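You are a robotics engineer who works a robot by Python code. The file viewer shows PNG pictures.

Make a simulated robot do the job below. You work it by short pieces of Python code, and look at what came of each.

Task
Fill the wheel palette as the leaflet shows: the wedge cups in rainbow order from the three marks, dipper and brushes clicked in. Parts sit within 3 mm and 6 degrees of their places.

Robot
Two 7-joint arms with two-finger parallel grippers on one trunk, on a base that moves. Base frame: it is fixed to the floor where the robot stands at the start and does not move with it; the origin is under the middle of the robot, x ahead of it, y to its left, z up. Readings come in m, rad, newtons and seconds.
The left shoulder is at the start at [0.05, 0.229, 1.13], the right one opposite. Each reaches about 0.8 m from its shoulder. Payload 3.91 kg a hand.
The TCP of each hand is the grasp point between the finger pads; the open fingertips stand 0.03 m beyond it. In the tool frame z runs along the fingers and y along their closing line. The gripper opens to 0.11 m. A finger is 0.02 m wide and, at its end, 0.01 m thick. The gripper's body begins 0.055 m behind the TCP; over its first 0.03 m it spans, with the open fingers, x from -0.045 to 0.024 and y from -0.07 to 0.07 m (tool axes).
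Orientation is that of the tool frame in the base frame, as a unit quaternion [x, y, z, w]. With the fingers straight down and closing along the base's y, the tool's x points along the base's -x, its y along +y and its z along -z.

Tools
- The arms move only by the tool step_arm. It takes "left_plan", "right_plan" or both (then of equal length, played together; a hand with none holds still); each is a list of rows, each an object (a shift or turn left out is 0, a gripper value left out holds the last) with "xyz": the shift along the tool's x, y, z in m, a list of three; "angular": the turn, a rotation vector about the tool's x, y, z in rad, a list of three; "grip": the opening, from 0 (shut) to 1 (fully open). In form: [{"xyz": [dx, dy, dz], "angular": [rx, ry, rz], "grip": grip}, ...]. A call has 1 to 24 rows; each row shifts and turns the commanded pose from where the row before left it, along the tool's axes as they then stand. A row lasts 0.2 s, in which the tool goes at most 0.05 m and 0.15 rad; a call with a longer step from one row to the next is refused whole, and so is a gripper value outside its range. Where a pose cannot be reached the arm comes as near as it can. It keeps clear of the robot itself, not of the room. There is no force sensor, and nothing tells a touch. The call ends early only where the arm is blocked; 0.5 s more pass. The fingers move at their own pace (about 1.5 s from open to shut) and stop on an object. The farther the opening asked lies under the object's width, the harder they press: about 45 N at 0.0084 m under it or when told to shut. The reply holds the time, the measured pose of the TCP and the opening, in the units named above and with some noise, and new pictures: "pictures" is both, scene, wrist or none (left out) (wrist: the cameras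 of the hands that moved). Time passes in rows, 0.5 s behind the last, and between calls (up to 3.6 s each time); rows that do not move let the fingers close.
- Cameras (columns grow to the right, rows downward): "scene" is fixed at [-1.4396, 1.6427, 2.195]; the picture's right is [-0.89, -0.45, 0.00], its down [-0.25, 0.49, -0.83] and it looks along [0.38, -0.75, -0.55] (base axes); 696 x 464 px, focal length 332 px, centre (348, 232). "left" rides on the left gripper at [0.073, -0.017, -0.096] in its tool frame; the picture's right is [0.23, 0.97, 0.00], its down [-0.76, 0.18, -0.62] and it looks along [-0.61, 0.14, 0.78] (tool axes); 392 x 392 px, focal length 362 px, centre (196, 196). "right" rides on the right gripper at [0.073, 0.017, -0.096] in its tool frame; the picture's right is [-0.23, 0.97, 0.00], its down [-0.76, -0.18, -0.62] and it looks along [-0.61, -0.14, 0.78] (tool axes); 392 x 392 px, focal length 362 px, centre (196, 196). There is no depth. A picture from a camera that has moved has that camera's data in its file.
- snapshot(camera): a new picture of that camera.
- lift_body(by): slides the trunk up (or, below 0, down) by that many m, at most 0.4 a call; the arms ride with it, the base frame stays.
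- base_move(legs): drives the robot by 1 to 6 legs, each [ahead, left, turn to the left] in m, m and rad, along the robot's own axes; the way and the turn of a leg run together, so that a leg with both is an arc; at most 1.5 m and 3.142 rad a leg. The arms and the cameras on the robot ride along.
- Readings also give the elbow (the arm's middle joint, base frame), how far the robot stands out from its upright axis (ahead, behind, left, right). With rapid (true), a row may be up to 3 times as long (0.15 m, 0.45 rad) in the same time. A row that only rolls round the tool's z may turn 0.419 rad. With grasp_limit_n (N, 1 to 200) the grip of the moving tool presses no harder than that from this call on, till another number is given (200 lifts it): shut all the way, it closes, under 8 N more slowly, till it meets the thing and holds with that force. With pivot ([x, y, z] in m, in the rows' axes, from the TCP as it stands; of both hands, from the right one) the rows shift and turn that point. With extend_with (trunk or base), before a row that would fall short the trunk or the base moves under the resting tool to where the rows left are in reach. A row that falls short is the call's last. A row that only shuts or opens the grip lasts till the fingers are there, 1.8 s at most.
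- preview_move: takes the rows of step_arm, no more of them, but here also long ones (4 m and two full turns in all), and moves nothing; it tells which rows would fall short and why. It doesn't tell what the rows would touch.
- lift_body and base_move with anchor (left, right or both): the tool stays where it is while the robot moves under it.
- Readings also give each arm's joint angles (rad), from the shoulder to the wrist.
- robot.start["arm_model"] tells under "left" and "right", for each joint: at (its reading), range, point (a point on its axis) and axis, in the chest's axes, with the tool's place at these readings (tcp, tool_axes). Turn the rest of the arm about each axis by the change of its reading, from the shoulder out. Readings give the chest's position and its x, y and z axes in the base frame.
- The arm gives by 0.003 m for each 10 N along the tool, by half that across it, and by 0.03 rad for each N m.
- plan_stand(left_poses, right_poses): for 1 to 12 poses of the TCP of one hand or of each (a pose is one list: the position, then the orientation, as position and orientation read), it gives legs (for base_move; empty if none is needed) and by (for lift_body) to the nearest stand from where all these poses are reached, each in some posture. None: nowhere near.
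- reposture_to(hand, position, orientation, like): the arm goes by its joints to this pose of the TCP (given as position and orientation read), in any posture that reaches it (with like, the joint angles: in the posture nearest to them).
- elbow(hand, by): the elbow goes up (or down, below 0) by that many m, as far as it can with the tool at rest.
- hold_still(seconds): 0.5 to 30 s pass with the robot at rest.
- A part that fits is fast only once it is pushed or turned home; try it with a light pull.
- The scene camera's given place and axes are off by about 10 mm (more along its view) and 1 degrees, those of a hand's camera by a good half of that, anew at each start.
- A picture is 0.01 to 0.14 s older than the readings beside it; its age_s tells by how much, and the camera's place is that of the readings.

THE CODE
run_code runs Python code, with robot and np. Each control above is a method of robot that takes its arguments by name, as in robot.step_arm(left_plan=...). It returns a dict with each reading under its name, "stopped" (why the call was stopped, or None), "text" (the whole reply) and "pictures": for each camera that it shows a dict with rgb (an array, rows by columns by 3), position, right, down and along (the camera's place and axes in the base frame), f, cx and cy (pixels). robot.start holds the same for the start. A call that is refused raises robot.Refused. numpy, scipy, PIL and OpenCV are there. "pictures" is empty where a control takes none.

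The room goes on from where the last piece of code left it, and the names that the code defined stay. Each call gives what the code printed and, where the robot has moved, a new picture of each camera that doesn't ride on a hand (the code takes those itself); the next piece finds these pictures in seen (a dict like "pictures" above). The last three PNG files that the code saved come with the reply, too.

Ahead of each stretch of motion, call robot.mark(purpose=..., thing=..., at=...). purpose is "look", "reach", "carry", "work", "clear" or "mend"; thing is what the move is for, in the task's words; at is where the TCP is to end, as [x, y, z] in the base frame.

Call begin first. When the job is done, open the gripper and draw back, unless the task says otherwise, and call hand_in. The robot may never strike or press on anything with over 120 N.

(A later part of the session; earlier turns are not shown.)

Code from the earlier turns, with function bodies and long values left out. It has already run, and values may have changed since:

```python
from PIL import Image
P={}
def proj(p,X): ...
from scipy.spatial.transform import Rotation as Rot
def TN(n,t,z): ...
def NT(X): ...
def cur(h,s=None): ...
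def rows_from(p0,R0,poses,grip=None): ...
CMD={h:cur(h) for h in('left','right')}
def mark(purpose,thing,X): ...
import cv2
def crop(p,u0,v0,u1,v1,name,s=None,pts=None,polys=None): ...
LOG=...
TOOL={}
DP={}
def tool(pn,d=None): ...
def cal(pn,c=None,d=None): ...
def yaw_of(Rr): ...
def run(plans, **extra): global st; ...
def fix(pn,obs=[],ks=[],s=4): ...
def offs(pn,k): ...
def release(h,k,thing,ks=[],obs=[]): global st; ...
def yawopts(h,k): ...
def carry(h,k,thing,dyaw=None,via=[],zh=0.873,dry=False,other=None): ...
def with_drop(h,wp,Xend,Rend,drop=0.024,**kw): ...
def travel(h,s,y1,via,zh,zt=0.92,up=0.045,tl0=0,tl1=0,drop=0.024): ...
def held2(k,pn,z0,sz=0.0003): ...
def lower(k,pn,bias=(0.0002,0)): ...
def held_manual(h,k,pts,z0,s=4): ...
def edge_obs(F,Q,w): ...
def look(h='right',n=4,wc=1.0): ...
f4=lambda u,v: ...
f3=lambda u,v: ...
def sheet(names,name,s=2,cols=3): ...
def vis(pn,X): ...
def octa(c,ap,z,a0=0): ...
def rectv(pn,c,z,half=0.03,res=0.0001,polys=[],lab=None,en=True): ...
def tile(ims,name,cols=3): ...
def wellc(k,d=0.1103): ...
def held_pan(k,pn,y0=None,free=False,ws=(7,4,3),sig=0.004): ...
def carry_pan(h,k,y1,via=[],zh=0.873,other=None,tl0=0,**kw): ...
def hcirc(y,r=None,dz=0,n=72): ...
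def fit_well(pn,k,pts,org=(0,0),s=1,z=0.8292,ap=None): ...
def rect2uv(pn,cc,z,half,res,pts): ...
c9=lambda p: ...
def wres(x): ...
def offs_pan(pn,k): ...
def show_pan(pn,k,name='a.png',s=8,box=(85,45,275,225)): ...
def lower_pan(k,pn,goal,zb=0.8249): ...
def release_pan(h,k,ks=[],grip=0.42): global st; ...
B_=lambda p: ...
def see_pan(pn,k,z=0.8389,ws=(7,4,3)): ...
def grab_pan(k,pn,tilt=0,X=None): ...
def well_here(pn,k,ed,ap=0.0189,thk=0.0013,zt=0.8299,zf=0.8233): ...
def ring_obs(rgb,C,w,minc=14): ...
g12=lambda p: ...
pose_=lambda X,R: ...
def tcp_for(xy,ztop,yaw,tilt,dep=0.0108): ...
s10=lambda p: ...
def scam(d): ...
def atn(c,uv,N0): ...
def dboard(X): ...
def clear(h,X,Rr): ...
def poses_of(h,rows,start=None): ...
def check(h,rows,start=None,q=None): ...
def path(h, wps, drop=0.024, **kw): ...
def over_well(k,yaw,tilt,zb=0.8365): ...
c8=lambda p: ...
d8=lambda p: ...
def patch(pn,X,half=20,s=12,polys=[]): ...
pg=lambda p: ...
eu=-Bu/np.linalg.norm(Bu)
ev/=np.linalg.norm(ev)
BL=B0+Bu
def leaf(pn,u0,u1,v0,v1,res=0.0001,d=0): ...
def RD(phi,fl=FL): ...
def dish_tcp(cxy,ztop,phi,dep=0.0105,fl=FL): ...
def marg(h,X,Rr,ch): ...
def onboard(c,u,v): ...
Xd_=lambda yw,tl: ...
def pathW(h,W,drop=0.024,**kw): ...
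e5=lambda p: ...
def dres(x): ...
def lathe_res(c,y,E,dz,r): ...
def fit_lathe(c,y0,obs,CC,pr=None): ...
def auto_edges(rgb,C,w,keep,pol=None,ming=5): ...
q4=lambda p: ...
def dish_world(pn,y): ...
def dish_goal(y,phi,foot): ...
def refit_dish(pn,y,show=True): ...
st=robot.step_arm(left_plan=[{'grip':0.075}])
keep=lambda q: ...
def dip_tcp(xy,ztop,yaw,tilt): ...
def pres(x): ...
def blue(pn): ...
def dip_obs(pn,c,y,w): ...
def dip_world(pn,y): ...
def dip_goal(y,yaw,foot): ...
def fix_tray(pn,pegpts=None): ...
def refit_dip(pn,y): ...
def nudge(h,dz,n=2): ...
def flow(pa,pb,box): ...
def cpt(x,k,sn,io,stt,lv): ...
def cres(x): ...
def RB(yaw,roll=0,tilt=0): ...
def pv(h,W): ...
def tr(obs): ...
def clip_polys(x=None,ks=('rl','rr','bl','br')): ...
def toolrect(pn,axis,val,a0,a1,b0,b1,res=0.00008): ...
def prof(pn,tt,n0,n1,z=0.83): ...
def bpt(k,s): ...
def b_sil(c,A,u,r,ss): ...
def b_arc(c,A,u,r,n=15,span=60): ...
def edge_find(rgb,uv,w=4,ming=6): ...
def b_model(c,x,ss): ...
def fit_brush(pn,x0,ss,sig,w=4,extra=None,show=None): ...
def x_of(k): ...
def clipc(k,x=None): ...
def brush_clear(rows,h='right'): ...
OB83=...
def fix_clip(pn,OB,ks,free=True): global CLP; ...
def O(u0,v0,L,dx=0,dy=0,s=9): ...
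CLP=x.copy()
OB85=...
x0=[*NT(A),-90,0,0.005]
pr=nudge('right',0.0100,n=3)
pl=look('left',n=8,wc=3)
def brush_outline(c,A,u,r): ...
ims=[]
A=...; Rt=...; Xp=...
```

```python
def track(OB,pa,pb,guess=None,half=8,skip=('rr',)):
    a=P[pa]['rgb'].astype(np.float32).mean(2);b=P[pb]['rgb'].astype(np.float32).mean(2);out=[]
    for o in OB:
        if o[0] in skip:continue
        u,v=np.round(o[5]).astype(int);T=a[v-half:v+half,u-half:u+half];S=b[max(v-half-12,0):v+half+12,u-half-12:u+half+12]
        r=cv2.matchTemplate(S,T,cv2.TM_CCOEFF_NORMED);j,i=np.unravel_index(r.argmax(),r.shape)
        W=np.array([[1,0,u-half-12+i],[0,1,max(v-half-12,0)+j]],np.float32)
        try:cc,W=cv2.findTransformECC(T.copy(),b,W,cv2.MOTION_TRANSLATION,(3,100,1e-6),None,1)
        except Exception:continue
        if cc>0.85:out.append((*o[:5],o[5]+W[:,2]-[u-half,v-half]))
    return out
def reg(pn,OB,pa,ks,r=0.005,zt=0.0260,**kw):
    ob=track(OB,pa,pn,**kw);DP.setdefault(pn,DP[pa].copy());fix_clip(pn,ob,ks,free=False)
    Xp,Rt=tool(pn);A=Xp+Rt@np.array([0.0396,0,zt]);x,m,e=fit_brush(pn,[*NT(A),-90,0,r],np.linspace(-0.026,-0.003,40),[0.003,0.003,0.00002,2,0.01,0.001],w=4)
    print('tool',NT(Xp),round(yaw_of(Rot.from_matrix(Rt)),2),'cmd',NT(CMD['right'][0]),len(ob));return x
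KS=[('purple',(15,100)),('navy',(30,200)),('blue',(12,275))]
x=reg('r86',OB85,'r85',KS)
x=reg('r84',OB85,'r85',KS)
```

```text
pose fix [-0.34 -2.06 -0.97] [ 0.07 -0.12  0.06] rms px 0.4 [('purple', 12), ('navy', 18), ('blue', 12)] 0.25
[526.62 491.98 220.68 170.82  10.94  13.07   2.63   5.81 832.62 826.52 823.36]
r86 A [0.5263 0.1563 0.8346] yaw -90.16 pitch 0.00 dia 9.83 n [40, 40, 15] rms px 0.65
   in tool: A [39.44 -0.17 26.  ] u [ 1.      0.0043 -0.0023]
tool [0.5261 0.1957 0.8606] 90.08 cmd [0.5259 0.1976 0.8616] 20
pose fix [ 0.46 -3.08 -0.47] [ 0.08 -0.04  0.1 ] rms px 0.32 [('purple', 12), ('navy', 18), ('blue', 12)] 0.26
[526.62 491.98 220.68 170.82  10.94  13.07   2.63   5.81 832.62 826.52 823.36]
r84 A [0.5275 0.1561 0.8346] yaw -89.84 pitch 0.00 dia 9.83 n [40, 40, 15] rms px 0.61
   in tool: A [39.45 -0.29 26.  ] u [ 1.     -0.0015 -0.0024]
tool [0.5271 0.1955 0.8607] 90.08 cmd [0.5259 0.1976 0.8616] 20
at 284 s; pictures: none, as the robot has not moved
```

```python
X0,R0=CMD['right'];D=TN(0.0004,0.0005,0)
mark('work','red brush',TN(0.5267,0.196,0.857))
ps=[(X0+D+[0,0,-dz],R0) for dz in(0.003,0.006,0.0095,0.0126)]
run({'right':(rows_from(X0,R0,ps),ps[-1])})
pr=look('right',n=8,wc=3);LOG[pr].pop('cmd');TOOL.pop(pr,None);pl=look('left',n=8,wc=3);print(pr,pl)
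x=reg(pr,OB85,'r85',KS)
print('vs r85: brush in hand',flow('r85',pr,(165,50,185,70)),'clip',flow('r85',pr,(250,40,315,95)))
print('left view: handle end',flow('l61',pl,(115,170,135,190)),'ref',flow('l61',pl,(225,150,290,215)))
ims=[patch(p,clipc('rr')+[0,0,0.003],half=40,s=9) for p in('r85',pr)]+[patch(p,clipc('rl')+[0,0,0.003],half=45,s=8) for p in('l61',pl)]
Image.fromarray(np.vstack([np.hstack(ims[:2]),np.hstack(ims[2:])])).save('a.png')
```

```text
right NT [0.527  0.1986 0.8575] err [0.4805 0.7776 8.4546] rot err [ 0.26 -0.06  0.02] w 0.0086 j [1.292, -0.145, -1.613, 1.651, -1.847, 1.59, 2.768] elb [ 0.4023 -0.0763  1.0448]
t 284.7 stopped None chest z 1.131
r87 pic [-0.8  2.4  8.5] [ 0.13 -0.15 -0.01] read [0.7 0.5 8.5] [ 0.21 -0.15  0.02]
l63 pic [-1.7 -0.3 -0. ] [-0.21 -0.07  0.2 ] read [0.4 0.1 0.5] [-0.27 -0.05  0.32]
r87 l63
pose fix [ 0.11 -2.57  0.21] [ 0.   -0.06  0.13] rms px 0.33 [('purple', 12), ('navy', 18), ('blue', 12)] 0.24
[526.62 491.98 220.68 170.82  10.94  13.07   2.63   5.81 832.62 826.52 823.36]
r87 A [0.5268 0.1577 0.8316] yaw -89.97 pitch 0.00 dia 9.95 n [40, 40, 15] rms px 0.78
   in tool: A [39.42 -0.18 26.  ] u [ 1.      0.003  -0.0027]
tool [0.5264 0.197  0.8577] 90.2 cmd [0.5263 0.1981 0.849 ] 20
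vs r85: brush in hand [0.28 0.12] clip [-0.34 -4.37]
left view: handle end [-1.33 -1.75] ref [ 0.13 -0.24]
at 285 s; pictures: scene, a.png
```

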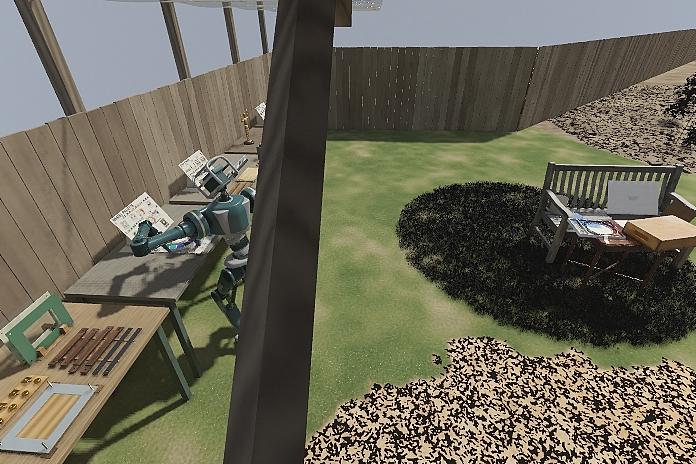

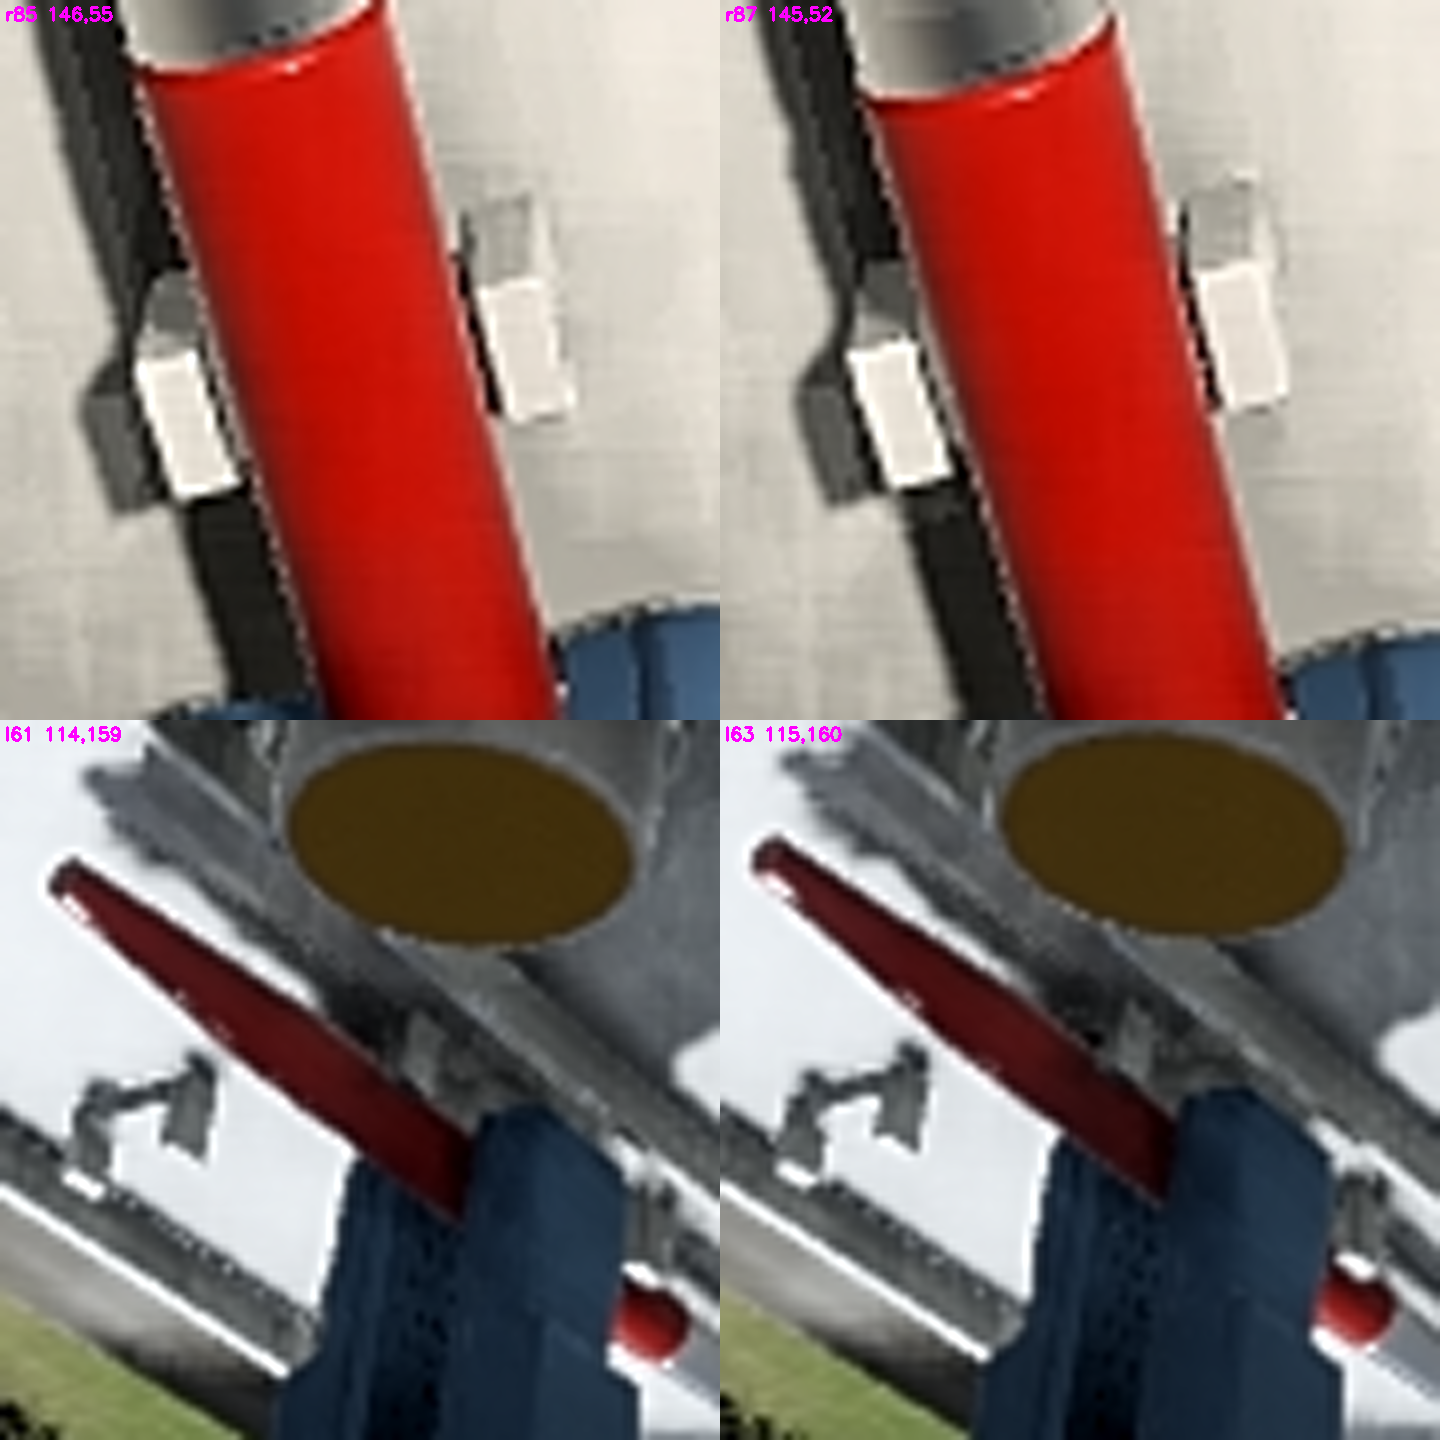

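```python
X0,R0=CMD['right'];D=TN(0,0.0005,0)
ps=[(X0+D*0.5+[0,0,0.0045],R0),(X0+D+[0,0,0.0085],R0)]
run({'right':(rows_from(X0,R0,ps),ps[-1])})
p0=look('right',n=8,wc=3);LOG[p0].pop('cmd');TOOL.pop(p0,None);l0=look('left',n=8,wc=3)
X0,R0=CMD['right'];ps=[(X0,R0),(X0+[0,0,0.002],R0),(X0+[0,0,0.0045],R0)]
run({'right':(rows_from(X0,R0,ps),ps[-1])},grasp_limit_n=2)
pr=look('right',n=8,wc=3);LOG[pr].pop('cmd');TOOL.pop(pr,None);pl=look('left',n=8,wc=3);print(p0,l0,pr,pl)
for a,b in[(p0,l0),(pr,pl)]:
    x=reg(a,OB85,'r85',KS)
    print('vs r87: brush in hand',flow('r87',a,(165,50,185,70)),'clip',flow('r87',a,(250,40,315,95)))
    print('left view: handle end',flow('l63',b,(114,168,134,188)),'ref',flow('l63',b,(225,150,290,215)))
ims=[patch(p,clipc('rr')+[0,0,0.003],half=40,s=9) for p in(p0,pr)]+[patch(p,clipc('rl')+[0,0,0.003],half=45,s=8) for p in(l0,pl)]
Image.fromarray(np.vstack([np.hstack(ims[:2]),np.hstack(ims[2:])])).save('a.png')
```

```text
right NT [0.5272 0.1987 0.8578] err [0.8738 0.4165 0.2546] rot err [0.07 0.07 0.02] w 0.0086 j [1.293, -0.145, -1.609, 1.653, -1.841, 1.593, 2.77] elb [ 0.4023 -0.0763  1.0448]
t 285.3 stopped None chest z 1.1291
r88 pic [-0.5  1.5  0.7] [ 0.15  0.07 -0.02] read [1.  0.  0.3] [0.09 0.04 0.02]
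l64 pic [-1.  -0.4 -0.6] [-0.21  0.03  0.19] read [-0.3  0.4 -0. ] [-0.2   0.08  0.2 ]
right NT [0.526  0.1981 0.8615] err [-0.0262 -0.5835 -0.5454] rot err [0.07 0.07 0.02] w 0.0095 j [1.299, -0.145, -1.602, 1.656, -1.834, 1.6, 2.773] elb [ 0.4026 -0.0771  1.0461]
t 286.4 stopped None chest z 1.1294
r89 pic [-0.7  1.4  0. ] [ 0.11  0.19 -0.07] read [-0.2 -0.5 -0.5] [0.09 0.04 0.02]
l65 pic [-0.8 -0.4 -0.3] [-0.21  0.01  0.2 ] read [-0.1  0.5  0.3] [-0.2   0.08  0.2 ]
r88 l64 r89 l65
pose fix [ 0.08 -2.33 -0.22] [ 0.1  -0.06  0.13] rms px 0.31 [('purple', 12), ('navy', 18), ('blue', 12)] 0.24
[526.62 491.98 220.68 170.82  10.94  13.07   2.63   5.81 832.62 826.52 823.36]
r88 A [0.527  0.1578 0.8317] yaw -89.92 pitch 0.00 dia 9.94 n [40, 40, 15] rms px 0.71
   in tool: A [39.37 -0.25 26.  ] u [ 1.      0.0021 -0.0035]
tool [0.5266 0.1971 0.8578] 90.2 cmd [0.5263 0.1986 0.862 ] 21
vs r87: brush in hand [0.15 0.12] clip [ 0.31 -0.44]
left view: handle end [-0.23  0.46] ref [-0.11  0.7 ]
pose fix [ 0.65 -1.95 -0.37] [ 0.09 -0.11  0.1 ] rms px 0.38 [('purple', 12), ('navy', 18), ('blue', 12)] 0.26
[526.62 491.98 220.68 170.82  10.94  13.07   2.63   5.81 832.62 826.52 823.36]
r89 A [0.5268 0.1578 0.8353] yaw -90.01 pitch 0.00 dia 9.81 n [40, 40, 15] rms px 0.45
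   in tool: A [39.35 -0.22 26.  ] u [ 1.      0.0027 -0.0026]
tool [0.5264 0.1971 0.8614] 90.15 cmd [0.5263 0.1986 0.862 ] 21
vs r87: brush in hand [0.27 0.05] clip [-2.27 -4.17]
left view: handle end [-1.65  3.58] ref [-0.36  0.38]
at 286 s; pictures: scene, a.png
```

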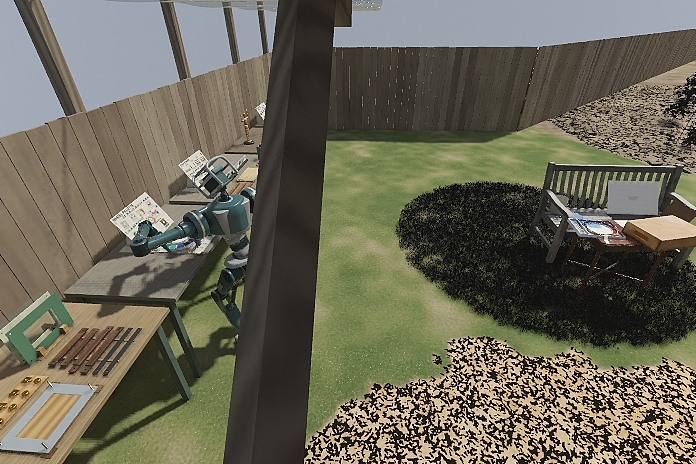

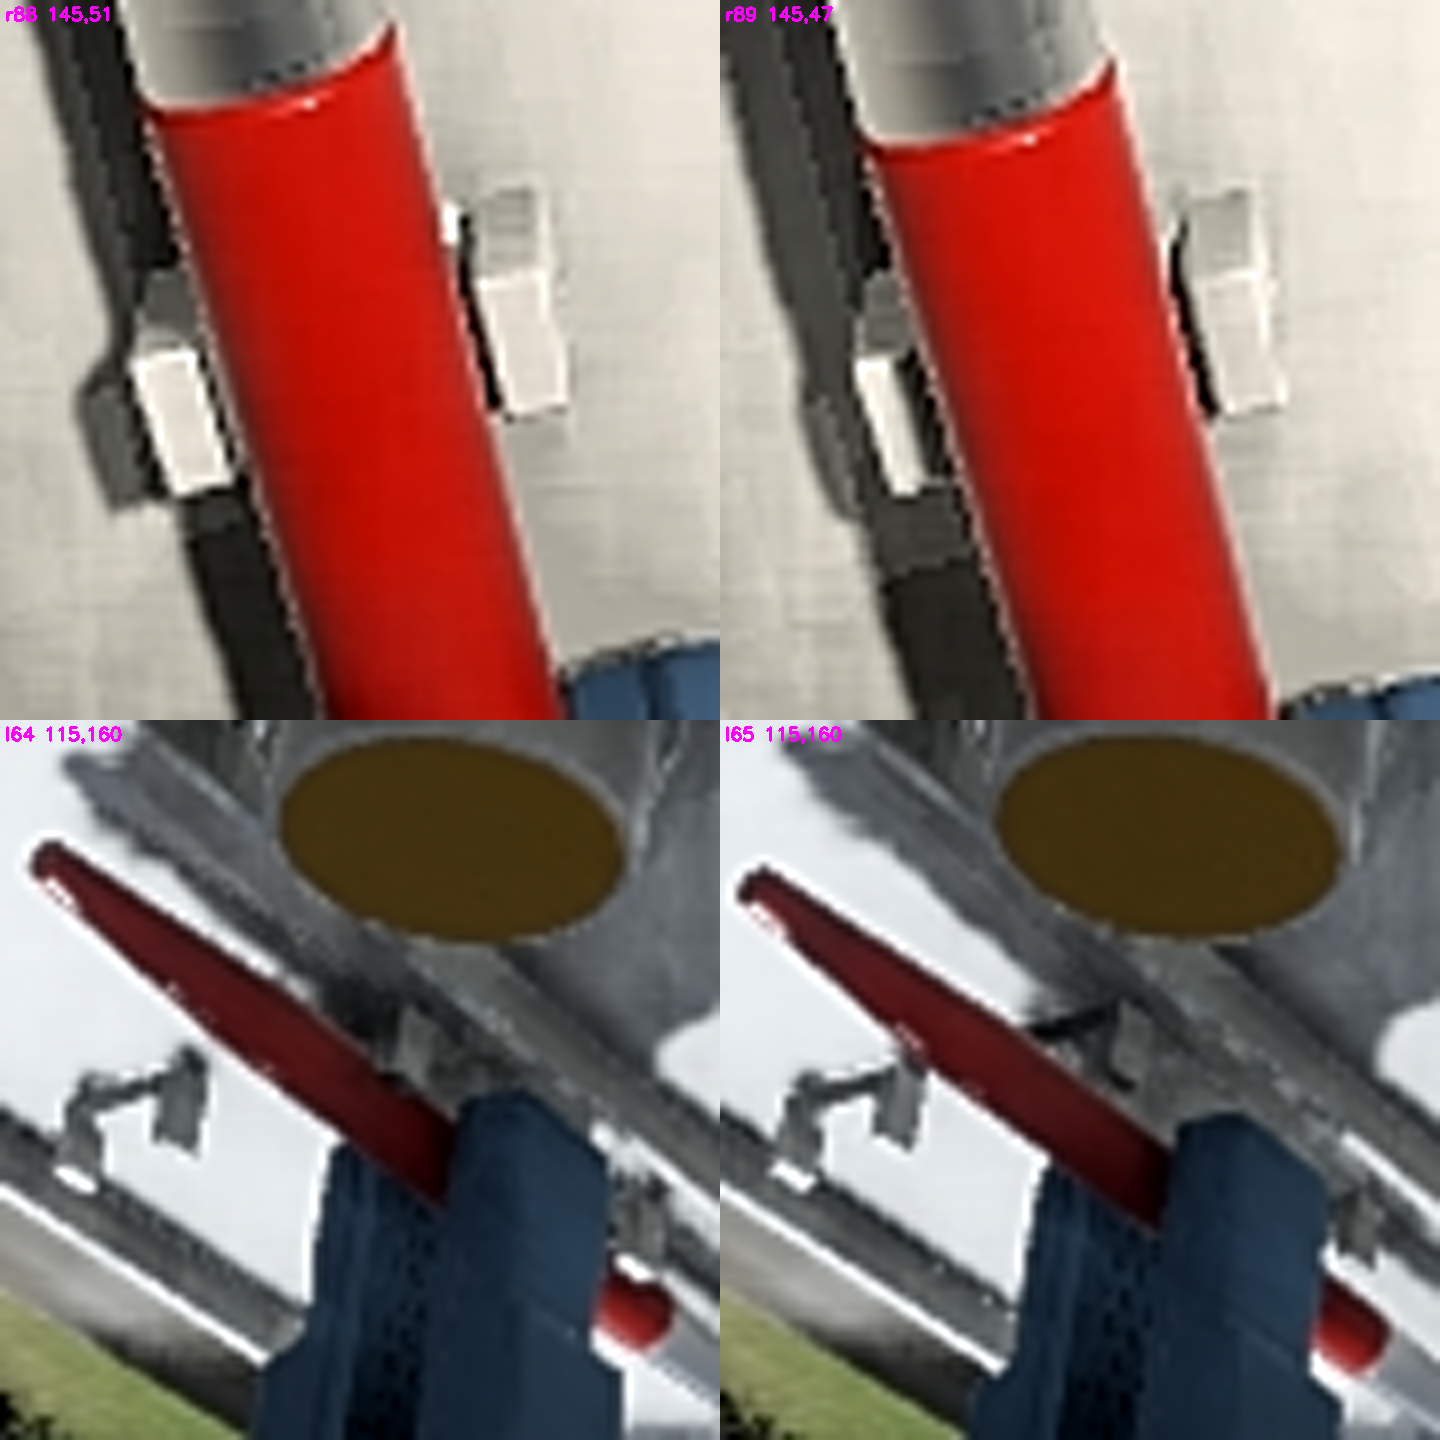

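```python
L=[]
for pn in P:
    if pn[0] in 'lr' and pn[1:].isdigit():
        c=cal(pn);pts=np.array([BL+u*eu+v*ev for u in np.linspace(0.015,0.11,6) for v in np.linspace(0.01,0.095,6)]);uv=proj(c,pts);d=(pts-c['position'])@c['along']
        ok=(uv[:,0]>0)&(uv[:,0]<392)&(uv[:,1]>0)&(uv[:,1]<290)&(d>0)
        if ok.sum()>3:print(pn,ok.sum(),d[ok].mean().round(3));L.append((ok.sum(),pn))
L.sort(reverse=True)
ims=[leaf(pn,0.0,0.125,0.0,0.105,res=0.00024) for r,pn in L[:9]]
while len(ims)%3:ims.append(ims[0]*0)
Image.fromarray(np.vstack([np.hstack(ims[i:i+3]) for i in range(0,len(ims),3)])).save('a.png')
s=np.clip(seen['scene']['rgb'],0,255).astype(np.uint8)[185:260,100:185];Image.fromarray(cv2.resize(s,None,fx=12,fy=12,interpolation=cv2.INTER_CUBIC)).save('b.png')
```

```text
r1 10 0.44
r2 8 0.339
r42 14 0.378
l12 6 0.364
l28 5 0.19
l33 10 0.179
l34 9 0.179
l35 8 0.178
l36 6 0.164
l37 5 0.168
at 286 s; pictures: a.png, b.png
```

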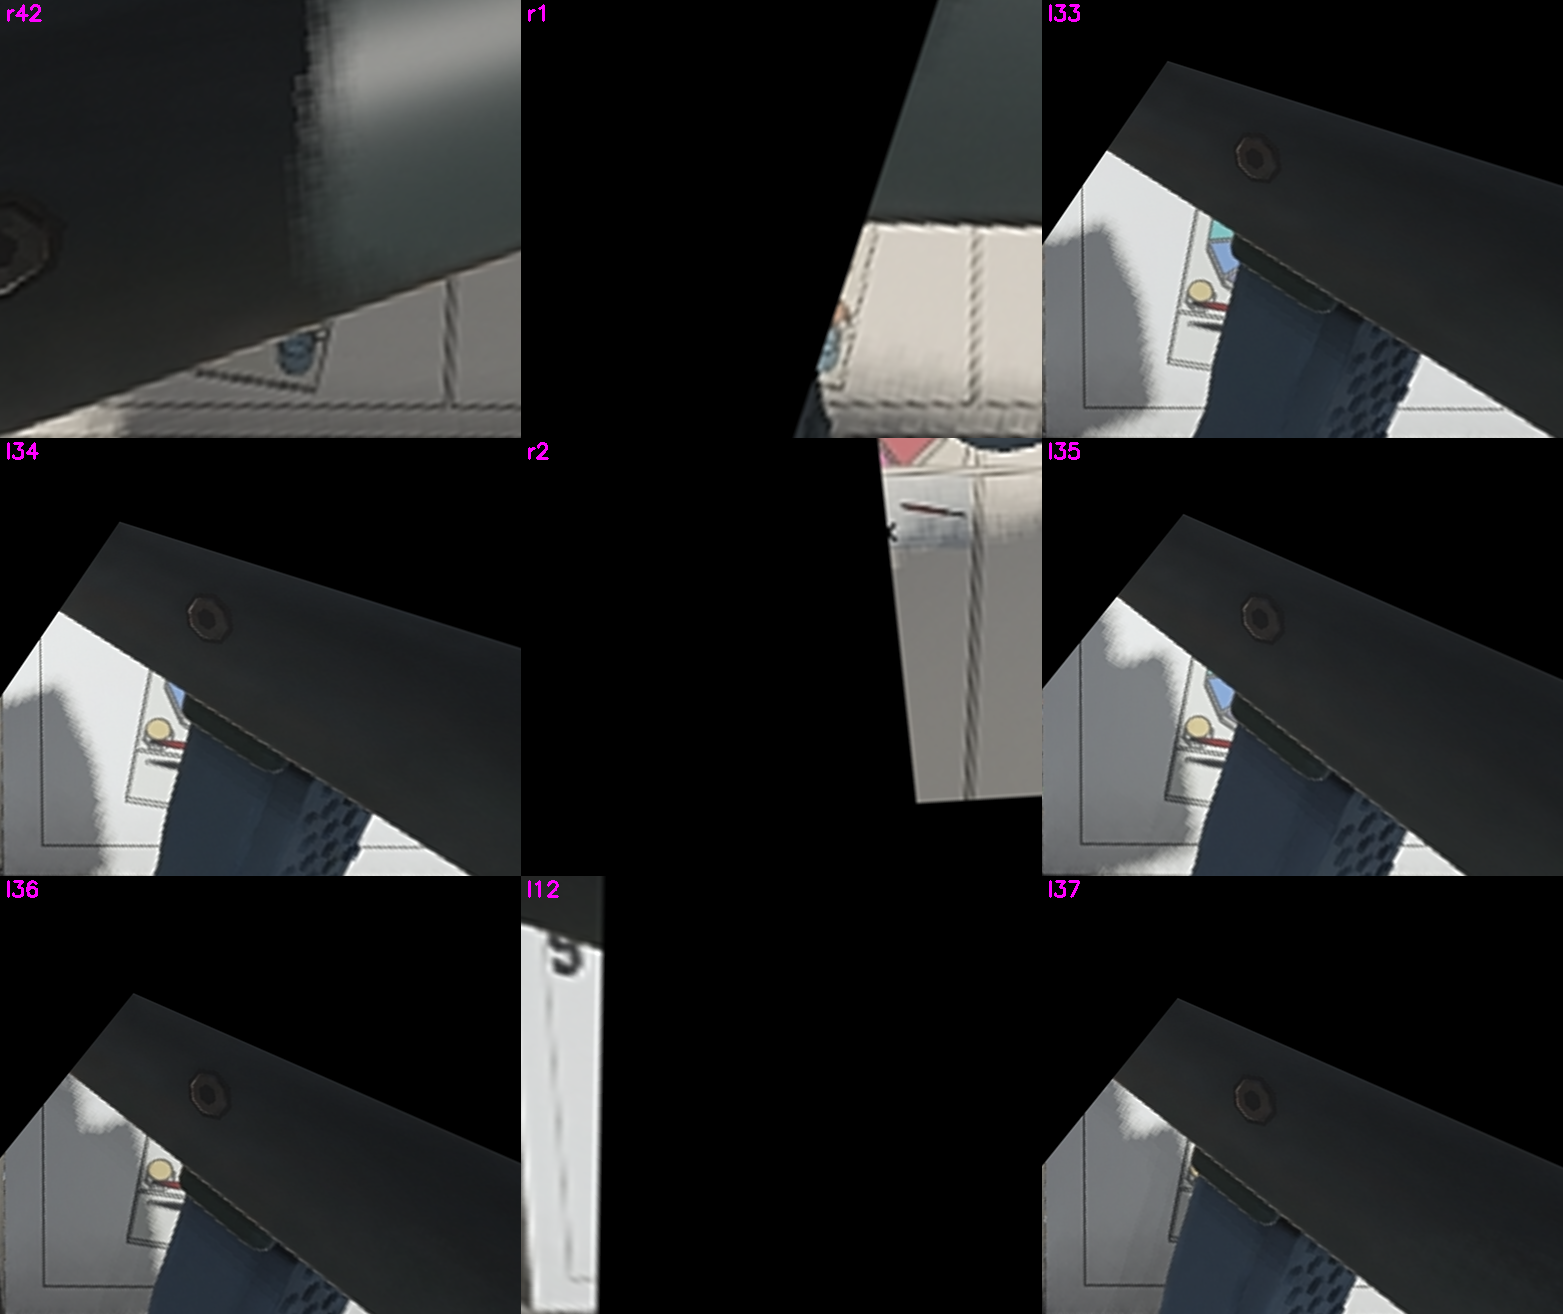

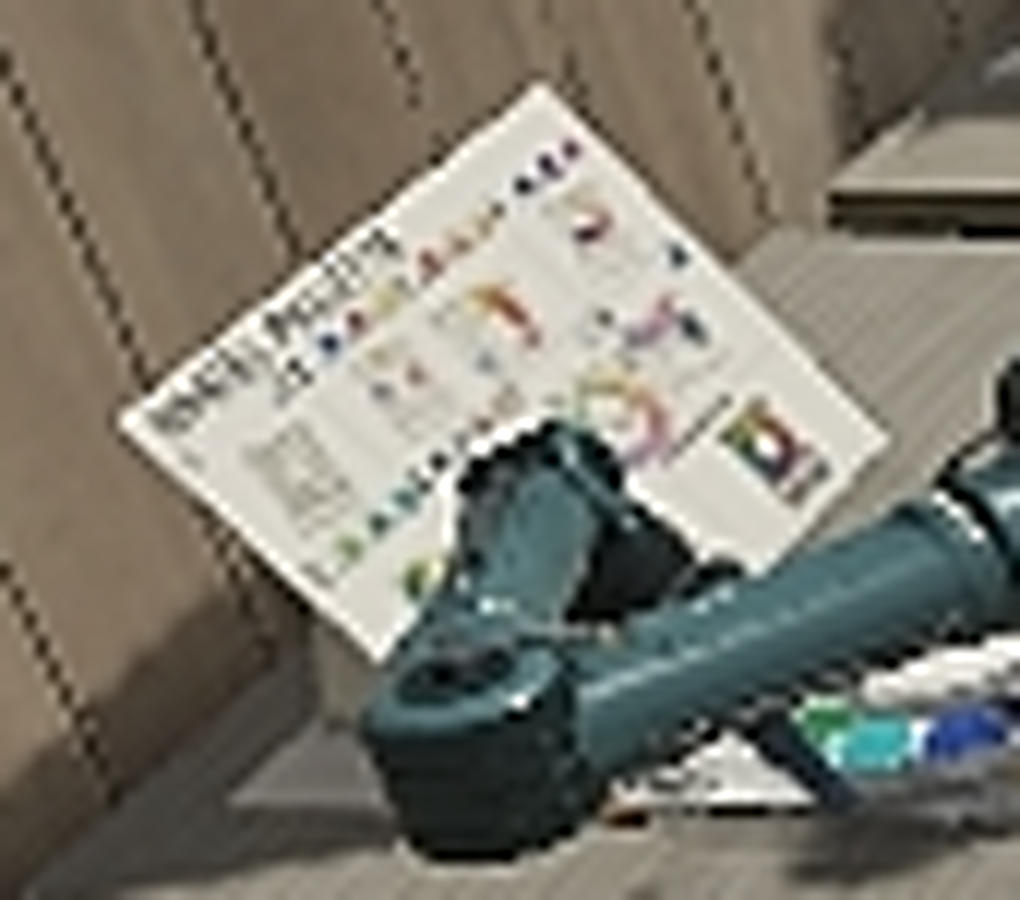

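```python
def quiet(f,*a,**k):
    import io,contextlib
    with contextlib.redirect_stdout(io.StringIO()):return f(*a,**k)
def state(ref='r87',lref='l63',OB=None,OBp='r85',box=(114,168,134,188),r=0.005,zt=0.026,KS_=None):
    p=quiet(look,'right',n=8,wc=3);LOG[p].pop('cmd');TOOL.pop(p,None);l=quiet(look,'left',n=8,wc=3)
    x=quiet(reg,p,OB or OB85,OBp,KS_ or KS,r=r,zt=zt);Xp,Rt=tool(p)
    print(p,l,'cmd',(NT(CMD['right'][0])*1000).round(1),'tool',(NT(Xp)*1000).round(2),'yaw %.2f'%yaw_of(Rot.from_matrix(Rt)),'A',(x[:3]*1000).round(2),'w',st['right_grip_width'],'inhand',flow(ref,p,(165,50,185,70)),'end',(flow(lref,l,box)-flow(lref,l,(225,150,290,215))).round(2))
    return p,l
def step(d,n=1,**kw):
    X0,R0=CMD['right'];ps=[(X0+TN(*d)*(i+1)/n,R0) for i in range(n)];quiet(run,{'right':(rows_from(X0,R0,ps),ps[-1])},**kw)
mark('mend','red brush',TN(0.5267,0.196,0.857))
X0,R0=CMD['right'];D=TN(0.0002,-0.0016,0);ps=[(X0+D,R0),(X0+D+[0,0,-0.0025],R0),(X0+D+[0,0,-0.0055],R0)]
quiet(run,{'right':(rows_from(X0,R0,ps),ps[-1])},grasp_limit_n=45);state()
step((0,0,-0.003));state()
step((0,0,-0.003));state()
step((0,0,-0.003));state()
```

```text
r90 l66 cmd [526.5 197.  856.5] tool [526.5  195.59 858.02] yaw 90.16 A [526.84 156.31 831.89] w 0.0086 inhand [0.15 0.1 ] end [1.   0.91]
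r91 l67 cmd [526.5 197.  853.5] tool [526.51 195.62 857.79] yaw 90.16 A [526.89 156.34 831.64] w 0.0086 inhand [0.12 0.1 ] end [1.1  0.76]
r92 l68 cmd [526.5 197.  850.5] tool [526.55 195.74 857.69] yaw 90.16 A [526.99 156.47 831.55] w 0.0086 inhand [0.12 0.09] end [1.07 0.63]
r93 l69 cmd [526.5 197.  847.5] tool [526.63 195.82 857.19] yaw 90.28 A [527.28 156.79 830.95] w 0.0086 inhand [-0.2   0.72] end [1.02 0.73]
at 288 s; pictures: scene
```

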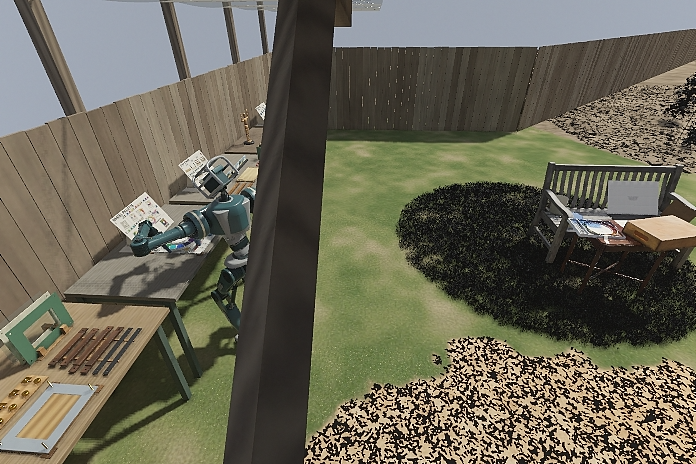

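```python
step((0,0,0.009),n=2);state()
quiet(run,{'right':([{'xyz':[0,0,0]}]*3,CMD['right'])},grasp_limit_n=1);state()
step((0,0,0.0022));state()
step((0,0,0.0012));state()
```

```text
r94 l70 cmd [526.5 197.  856.5] tool [526.74 196.   856.88] yaw 90.20 A [527.38 157.03 830.69] w 0.0086 inhand [-0.22  1.03] end [1.19 0.39]
r95 l71 cmd [526.5 197.  856.5] tool [526.34 196.15 856.22] yaw 90.16 A [526.91 157.16 830.3 ] w 0.0096 inhand [-0.52  1.74] end [0.91 0.65]
r96 l72 cmd [526.5 197.  858.7] tool [526.49 196.13 856.44] yaw 90.20 A [527.23 157.2  830.53] w 0.0096 inhand [-0.39  1.76] end [0.89 1.29]
r97 l73 cmd [526.5 197.  859.9] tool [526.37 196.22 858.27] yaw 90.20 A [527.05 157.29 832.35] w 0.0096 inhand [-0.4   1.72] end [0.2  2.86]
at 291 s; pictures: scene
```

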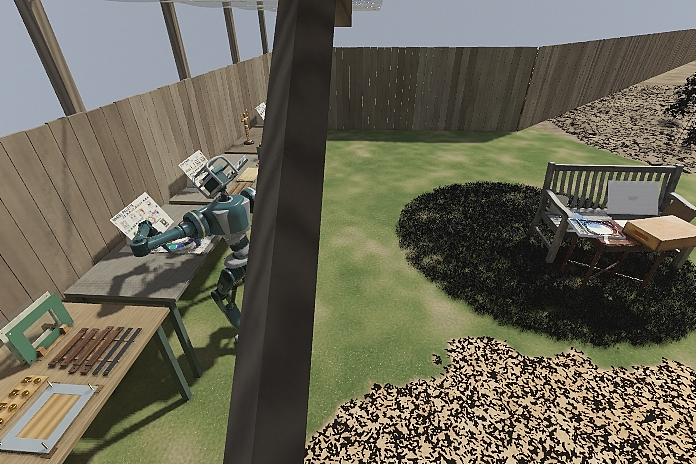

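```python
mark('mend','red brush',TN(0.5267,0.196,0.857))
X0,R0=CMD['right'];ps=[(X0+[0,0,-0.002],R0),(X0+[0,0,-0.004],R0)]
rows=rows_from(X0,R0,ps)+[{'grip':0.145}]
quiet(run,{'right':(rows,ps[-1])})
p,l=state()
X0,R0=CMD['right'];Xu=X0+TN(-0.0045,0,0.0165)
ps=[(X0+[0,0,0.009],R0),(X0+[0,0,0.0165],R0),(Xu,R0)]
rows=rows_from(X0,R0,ps)+[{'grip':0}]
quiet(run,{'right':(rows,ps[-1])},grasp_limit_n=40)
p=quiet(look,'right',n=8,wc=3);LOG[p].pop('cmd');TOOL.pop(p,None);l=quiet(look,'left',n=8,wc=3);print(p,l,NT(CMD['right'][0]),NT(cur('right')[0]),st['right_grip_width'])
crop(cal(p),0,0,392,392,'a.png',s=3);crop(cal(l),110,165,250,275,'b.png',s=9)
```

```text
r98 l74 cmd [526.5 197.  855.9] tool [525.45 195.18 854.92] yaw 90.15 A [526.93 156.82 829.03] w 0.0156 inhand [-2.21  4.21] end [1.71 1.29]
r99 l75 [0.522  0.197  0.8724] [0.5224 0.1985 0.8714] 0.0001
at 294 s; pictures: scene, a.png, b.png
```

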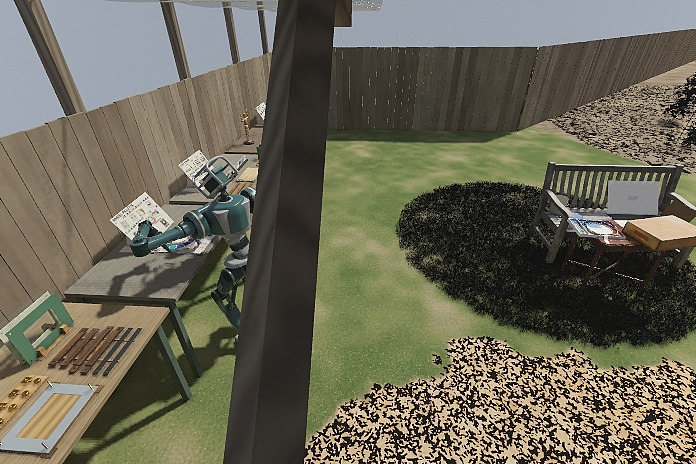

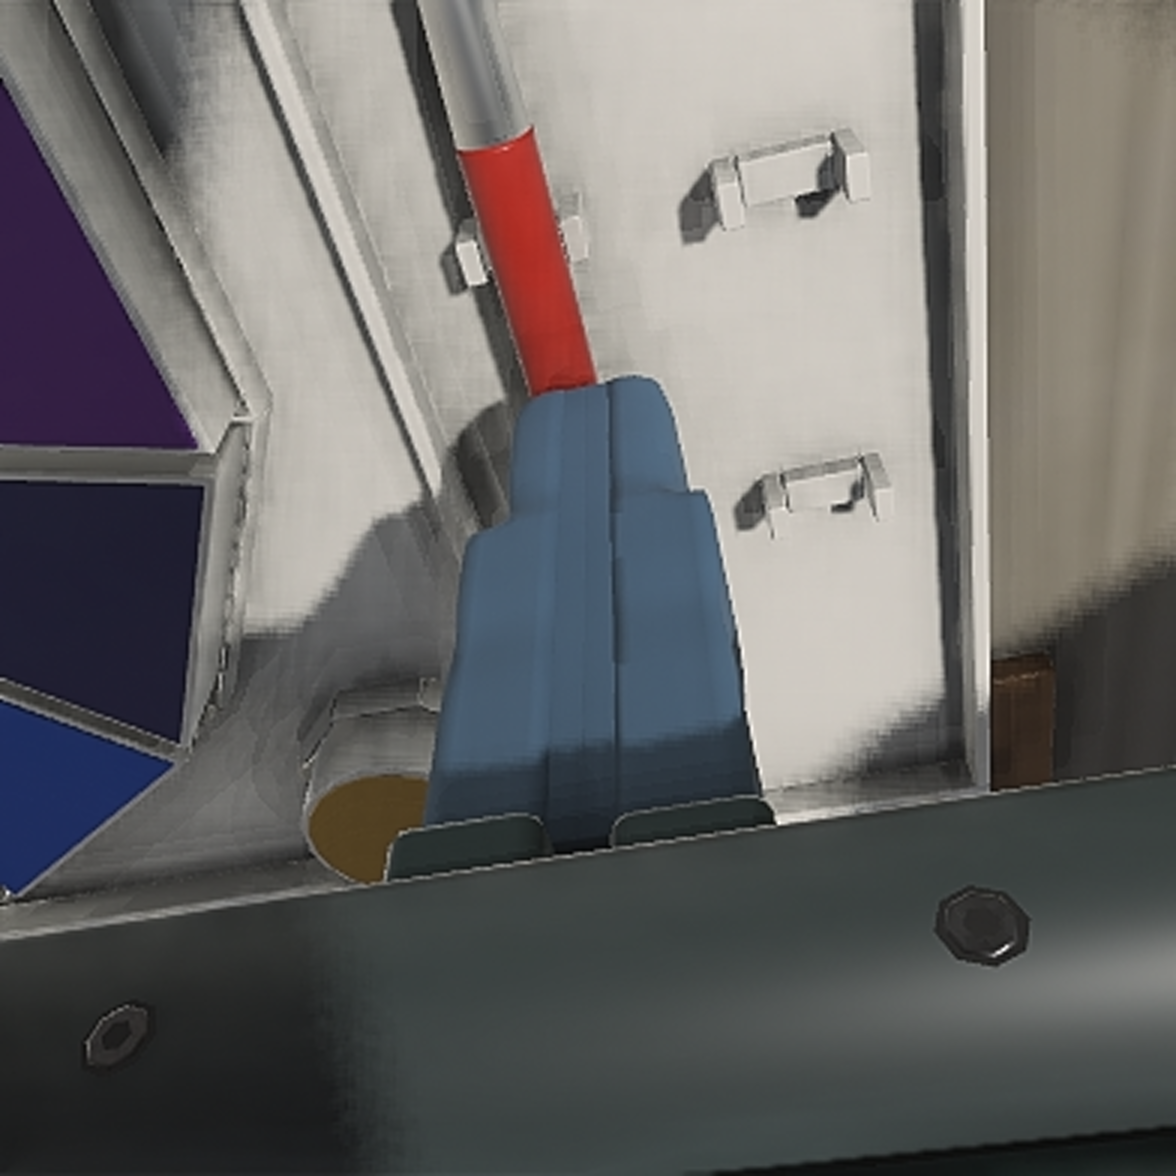

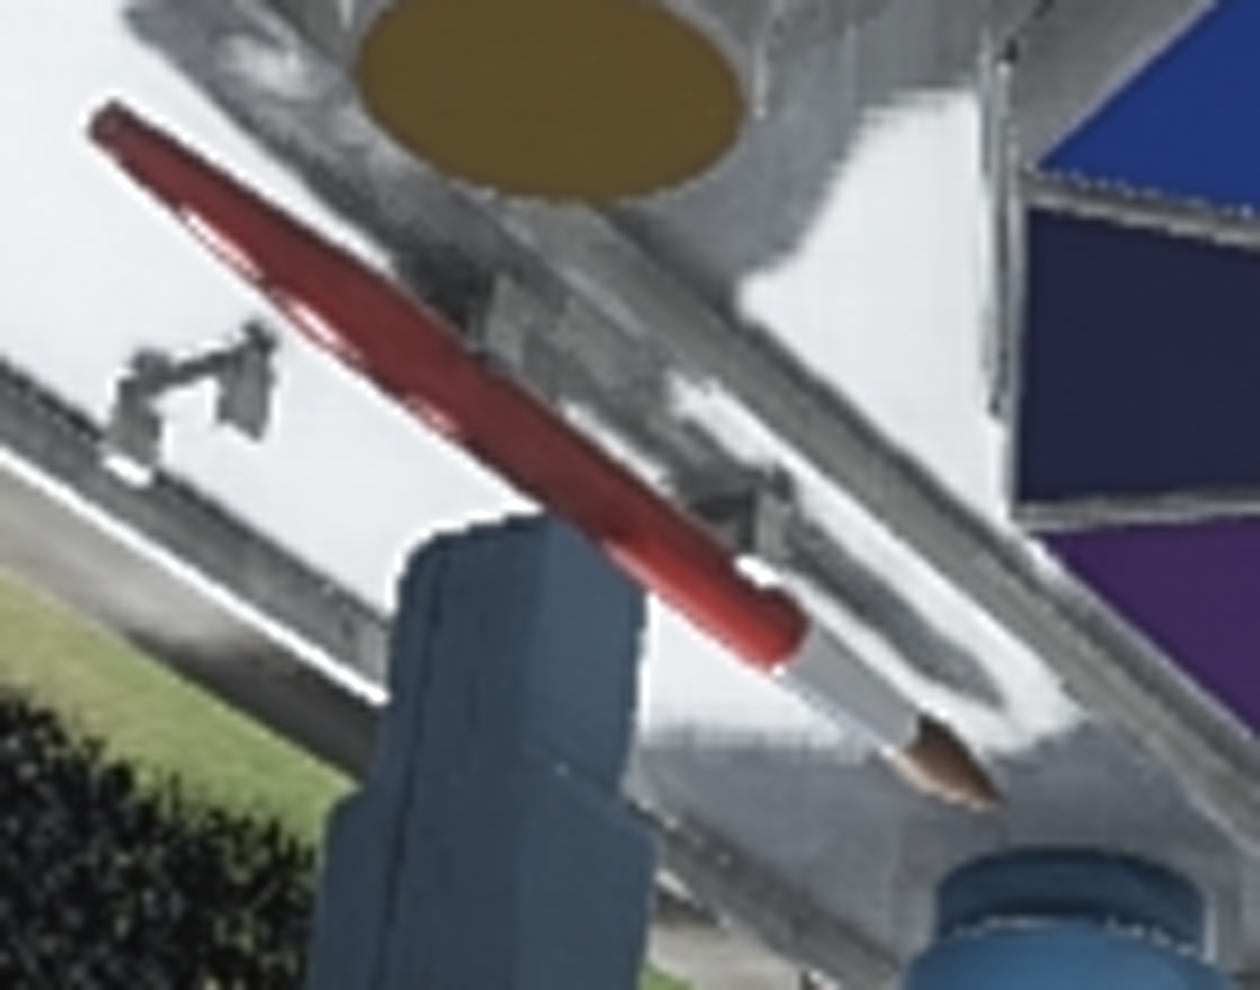

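```python
def rest(pn,k='red',OB=None,OBp=None,ss=np.linspace(-0.028,-0.003,40),KS_=None):
    ob=track(OB or OB83,OBp or 'r83',pn);DP.setdefault(pn,DP['r85'].copy());quiet(fix_clip,pn,ob,KS_ or KS,free=False)
    r=0.005 if k=='red' else 0.006;n=CLP[0] if k=='red' else CLP[1]
    x,m,e=quiet(fit_brush,pn,[n,0.1564,0.8265+r,-90,0,r],ss,[0.003,0.003,0.00002,2,0.01,0.001],w=5)
    print(pn,'tool',(NT(tool(pn)[0])*1000).round(2),'cmd',(NT(CMD['right'][0])*1000).round(1),'A',(x[:3]*1000).round(2),'yaw %.2f dia %.2f'%(x[3],x[5]*2000),len(ob));return x,m
x,m=rest('r99')
x,m=rest('r98',OB=OB85,OBp='r85',ss=np.linspace(-0.026,-0.003,40))
print(flow('l74','l75',(114,168,134,188))-flow('l74','l75',(225,150,290,215)),flow('l63','l75',(114,168,134,188))-flow('l63','l75',(225,150,290,215)))
```

```text
r99 tool [522.11 196.17 871.89] cmd [522.  197.  872.4] A [526.65 156.16 831.5 ] yaw -90.03 dia 9.88 11
r98 tool [525.45 195.18 854.92] cmd [522.  197.  872.4] A [526.58 156.06 831.5 ] yaw -89.92 dia 9.93 16
[-0.62 -0.13] [0.99 1.03]
at 294 s; pictures: none, as the robot has not moved
```

```python
mark('work','red brush',TN(0.522,0.196,0.867))
X0,R0=CMD['right'];ps=[(X0+[0,0,-d],R0) for d in(0.004,0.008,0.013,0.0185)]
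run({'right':(rows_from(X0,R0,ps),ps[-1])})
p=quiet(look,'right',n=8,wc=3);LOG[p].pop('cmd');TOOL.pop(p,None);l=quiet(look,'left',n=8,wc=3);print(p,l)
x,m=rest(p)
print(flow('l75',l,(114,168,134,188))-flow('l75',l,(225,150,290,215)),flow('l75',l,(208,240,226,258))-flow('l75',l,(225,150,290,215)))
crop(cal(p),0,0,392,392,'a.png',s=3);crop(cal(l),110,165,250,275,'b.png',s=9)
```

```text
right NT [0.5214 0.1972 0.8684] err [-0.5795 -0.0451 14.4546] rot err [ 0.   -0.44  0.02] w 0.0001 j [1.307, -0.136, -1.597, 1.684, -1.836, 1.609, 2.787] elb [ 0.3997 -0.0791  1.0504]
t 294.7 stopped None chest z 1.1306
r100 l76
r100 tool [522.12 195.7  868.19] cmd [522.  197.  853.9] A [526.98 156.08 831.5 ] yaw -90.03 dia 9.89 20
[0.6  0.35] [0.38 0.83]
at 295 s; pictures: scene, a.png, b.png
```

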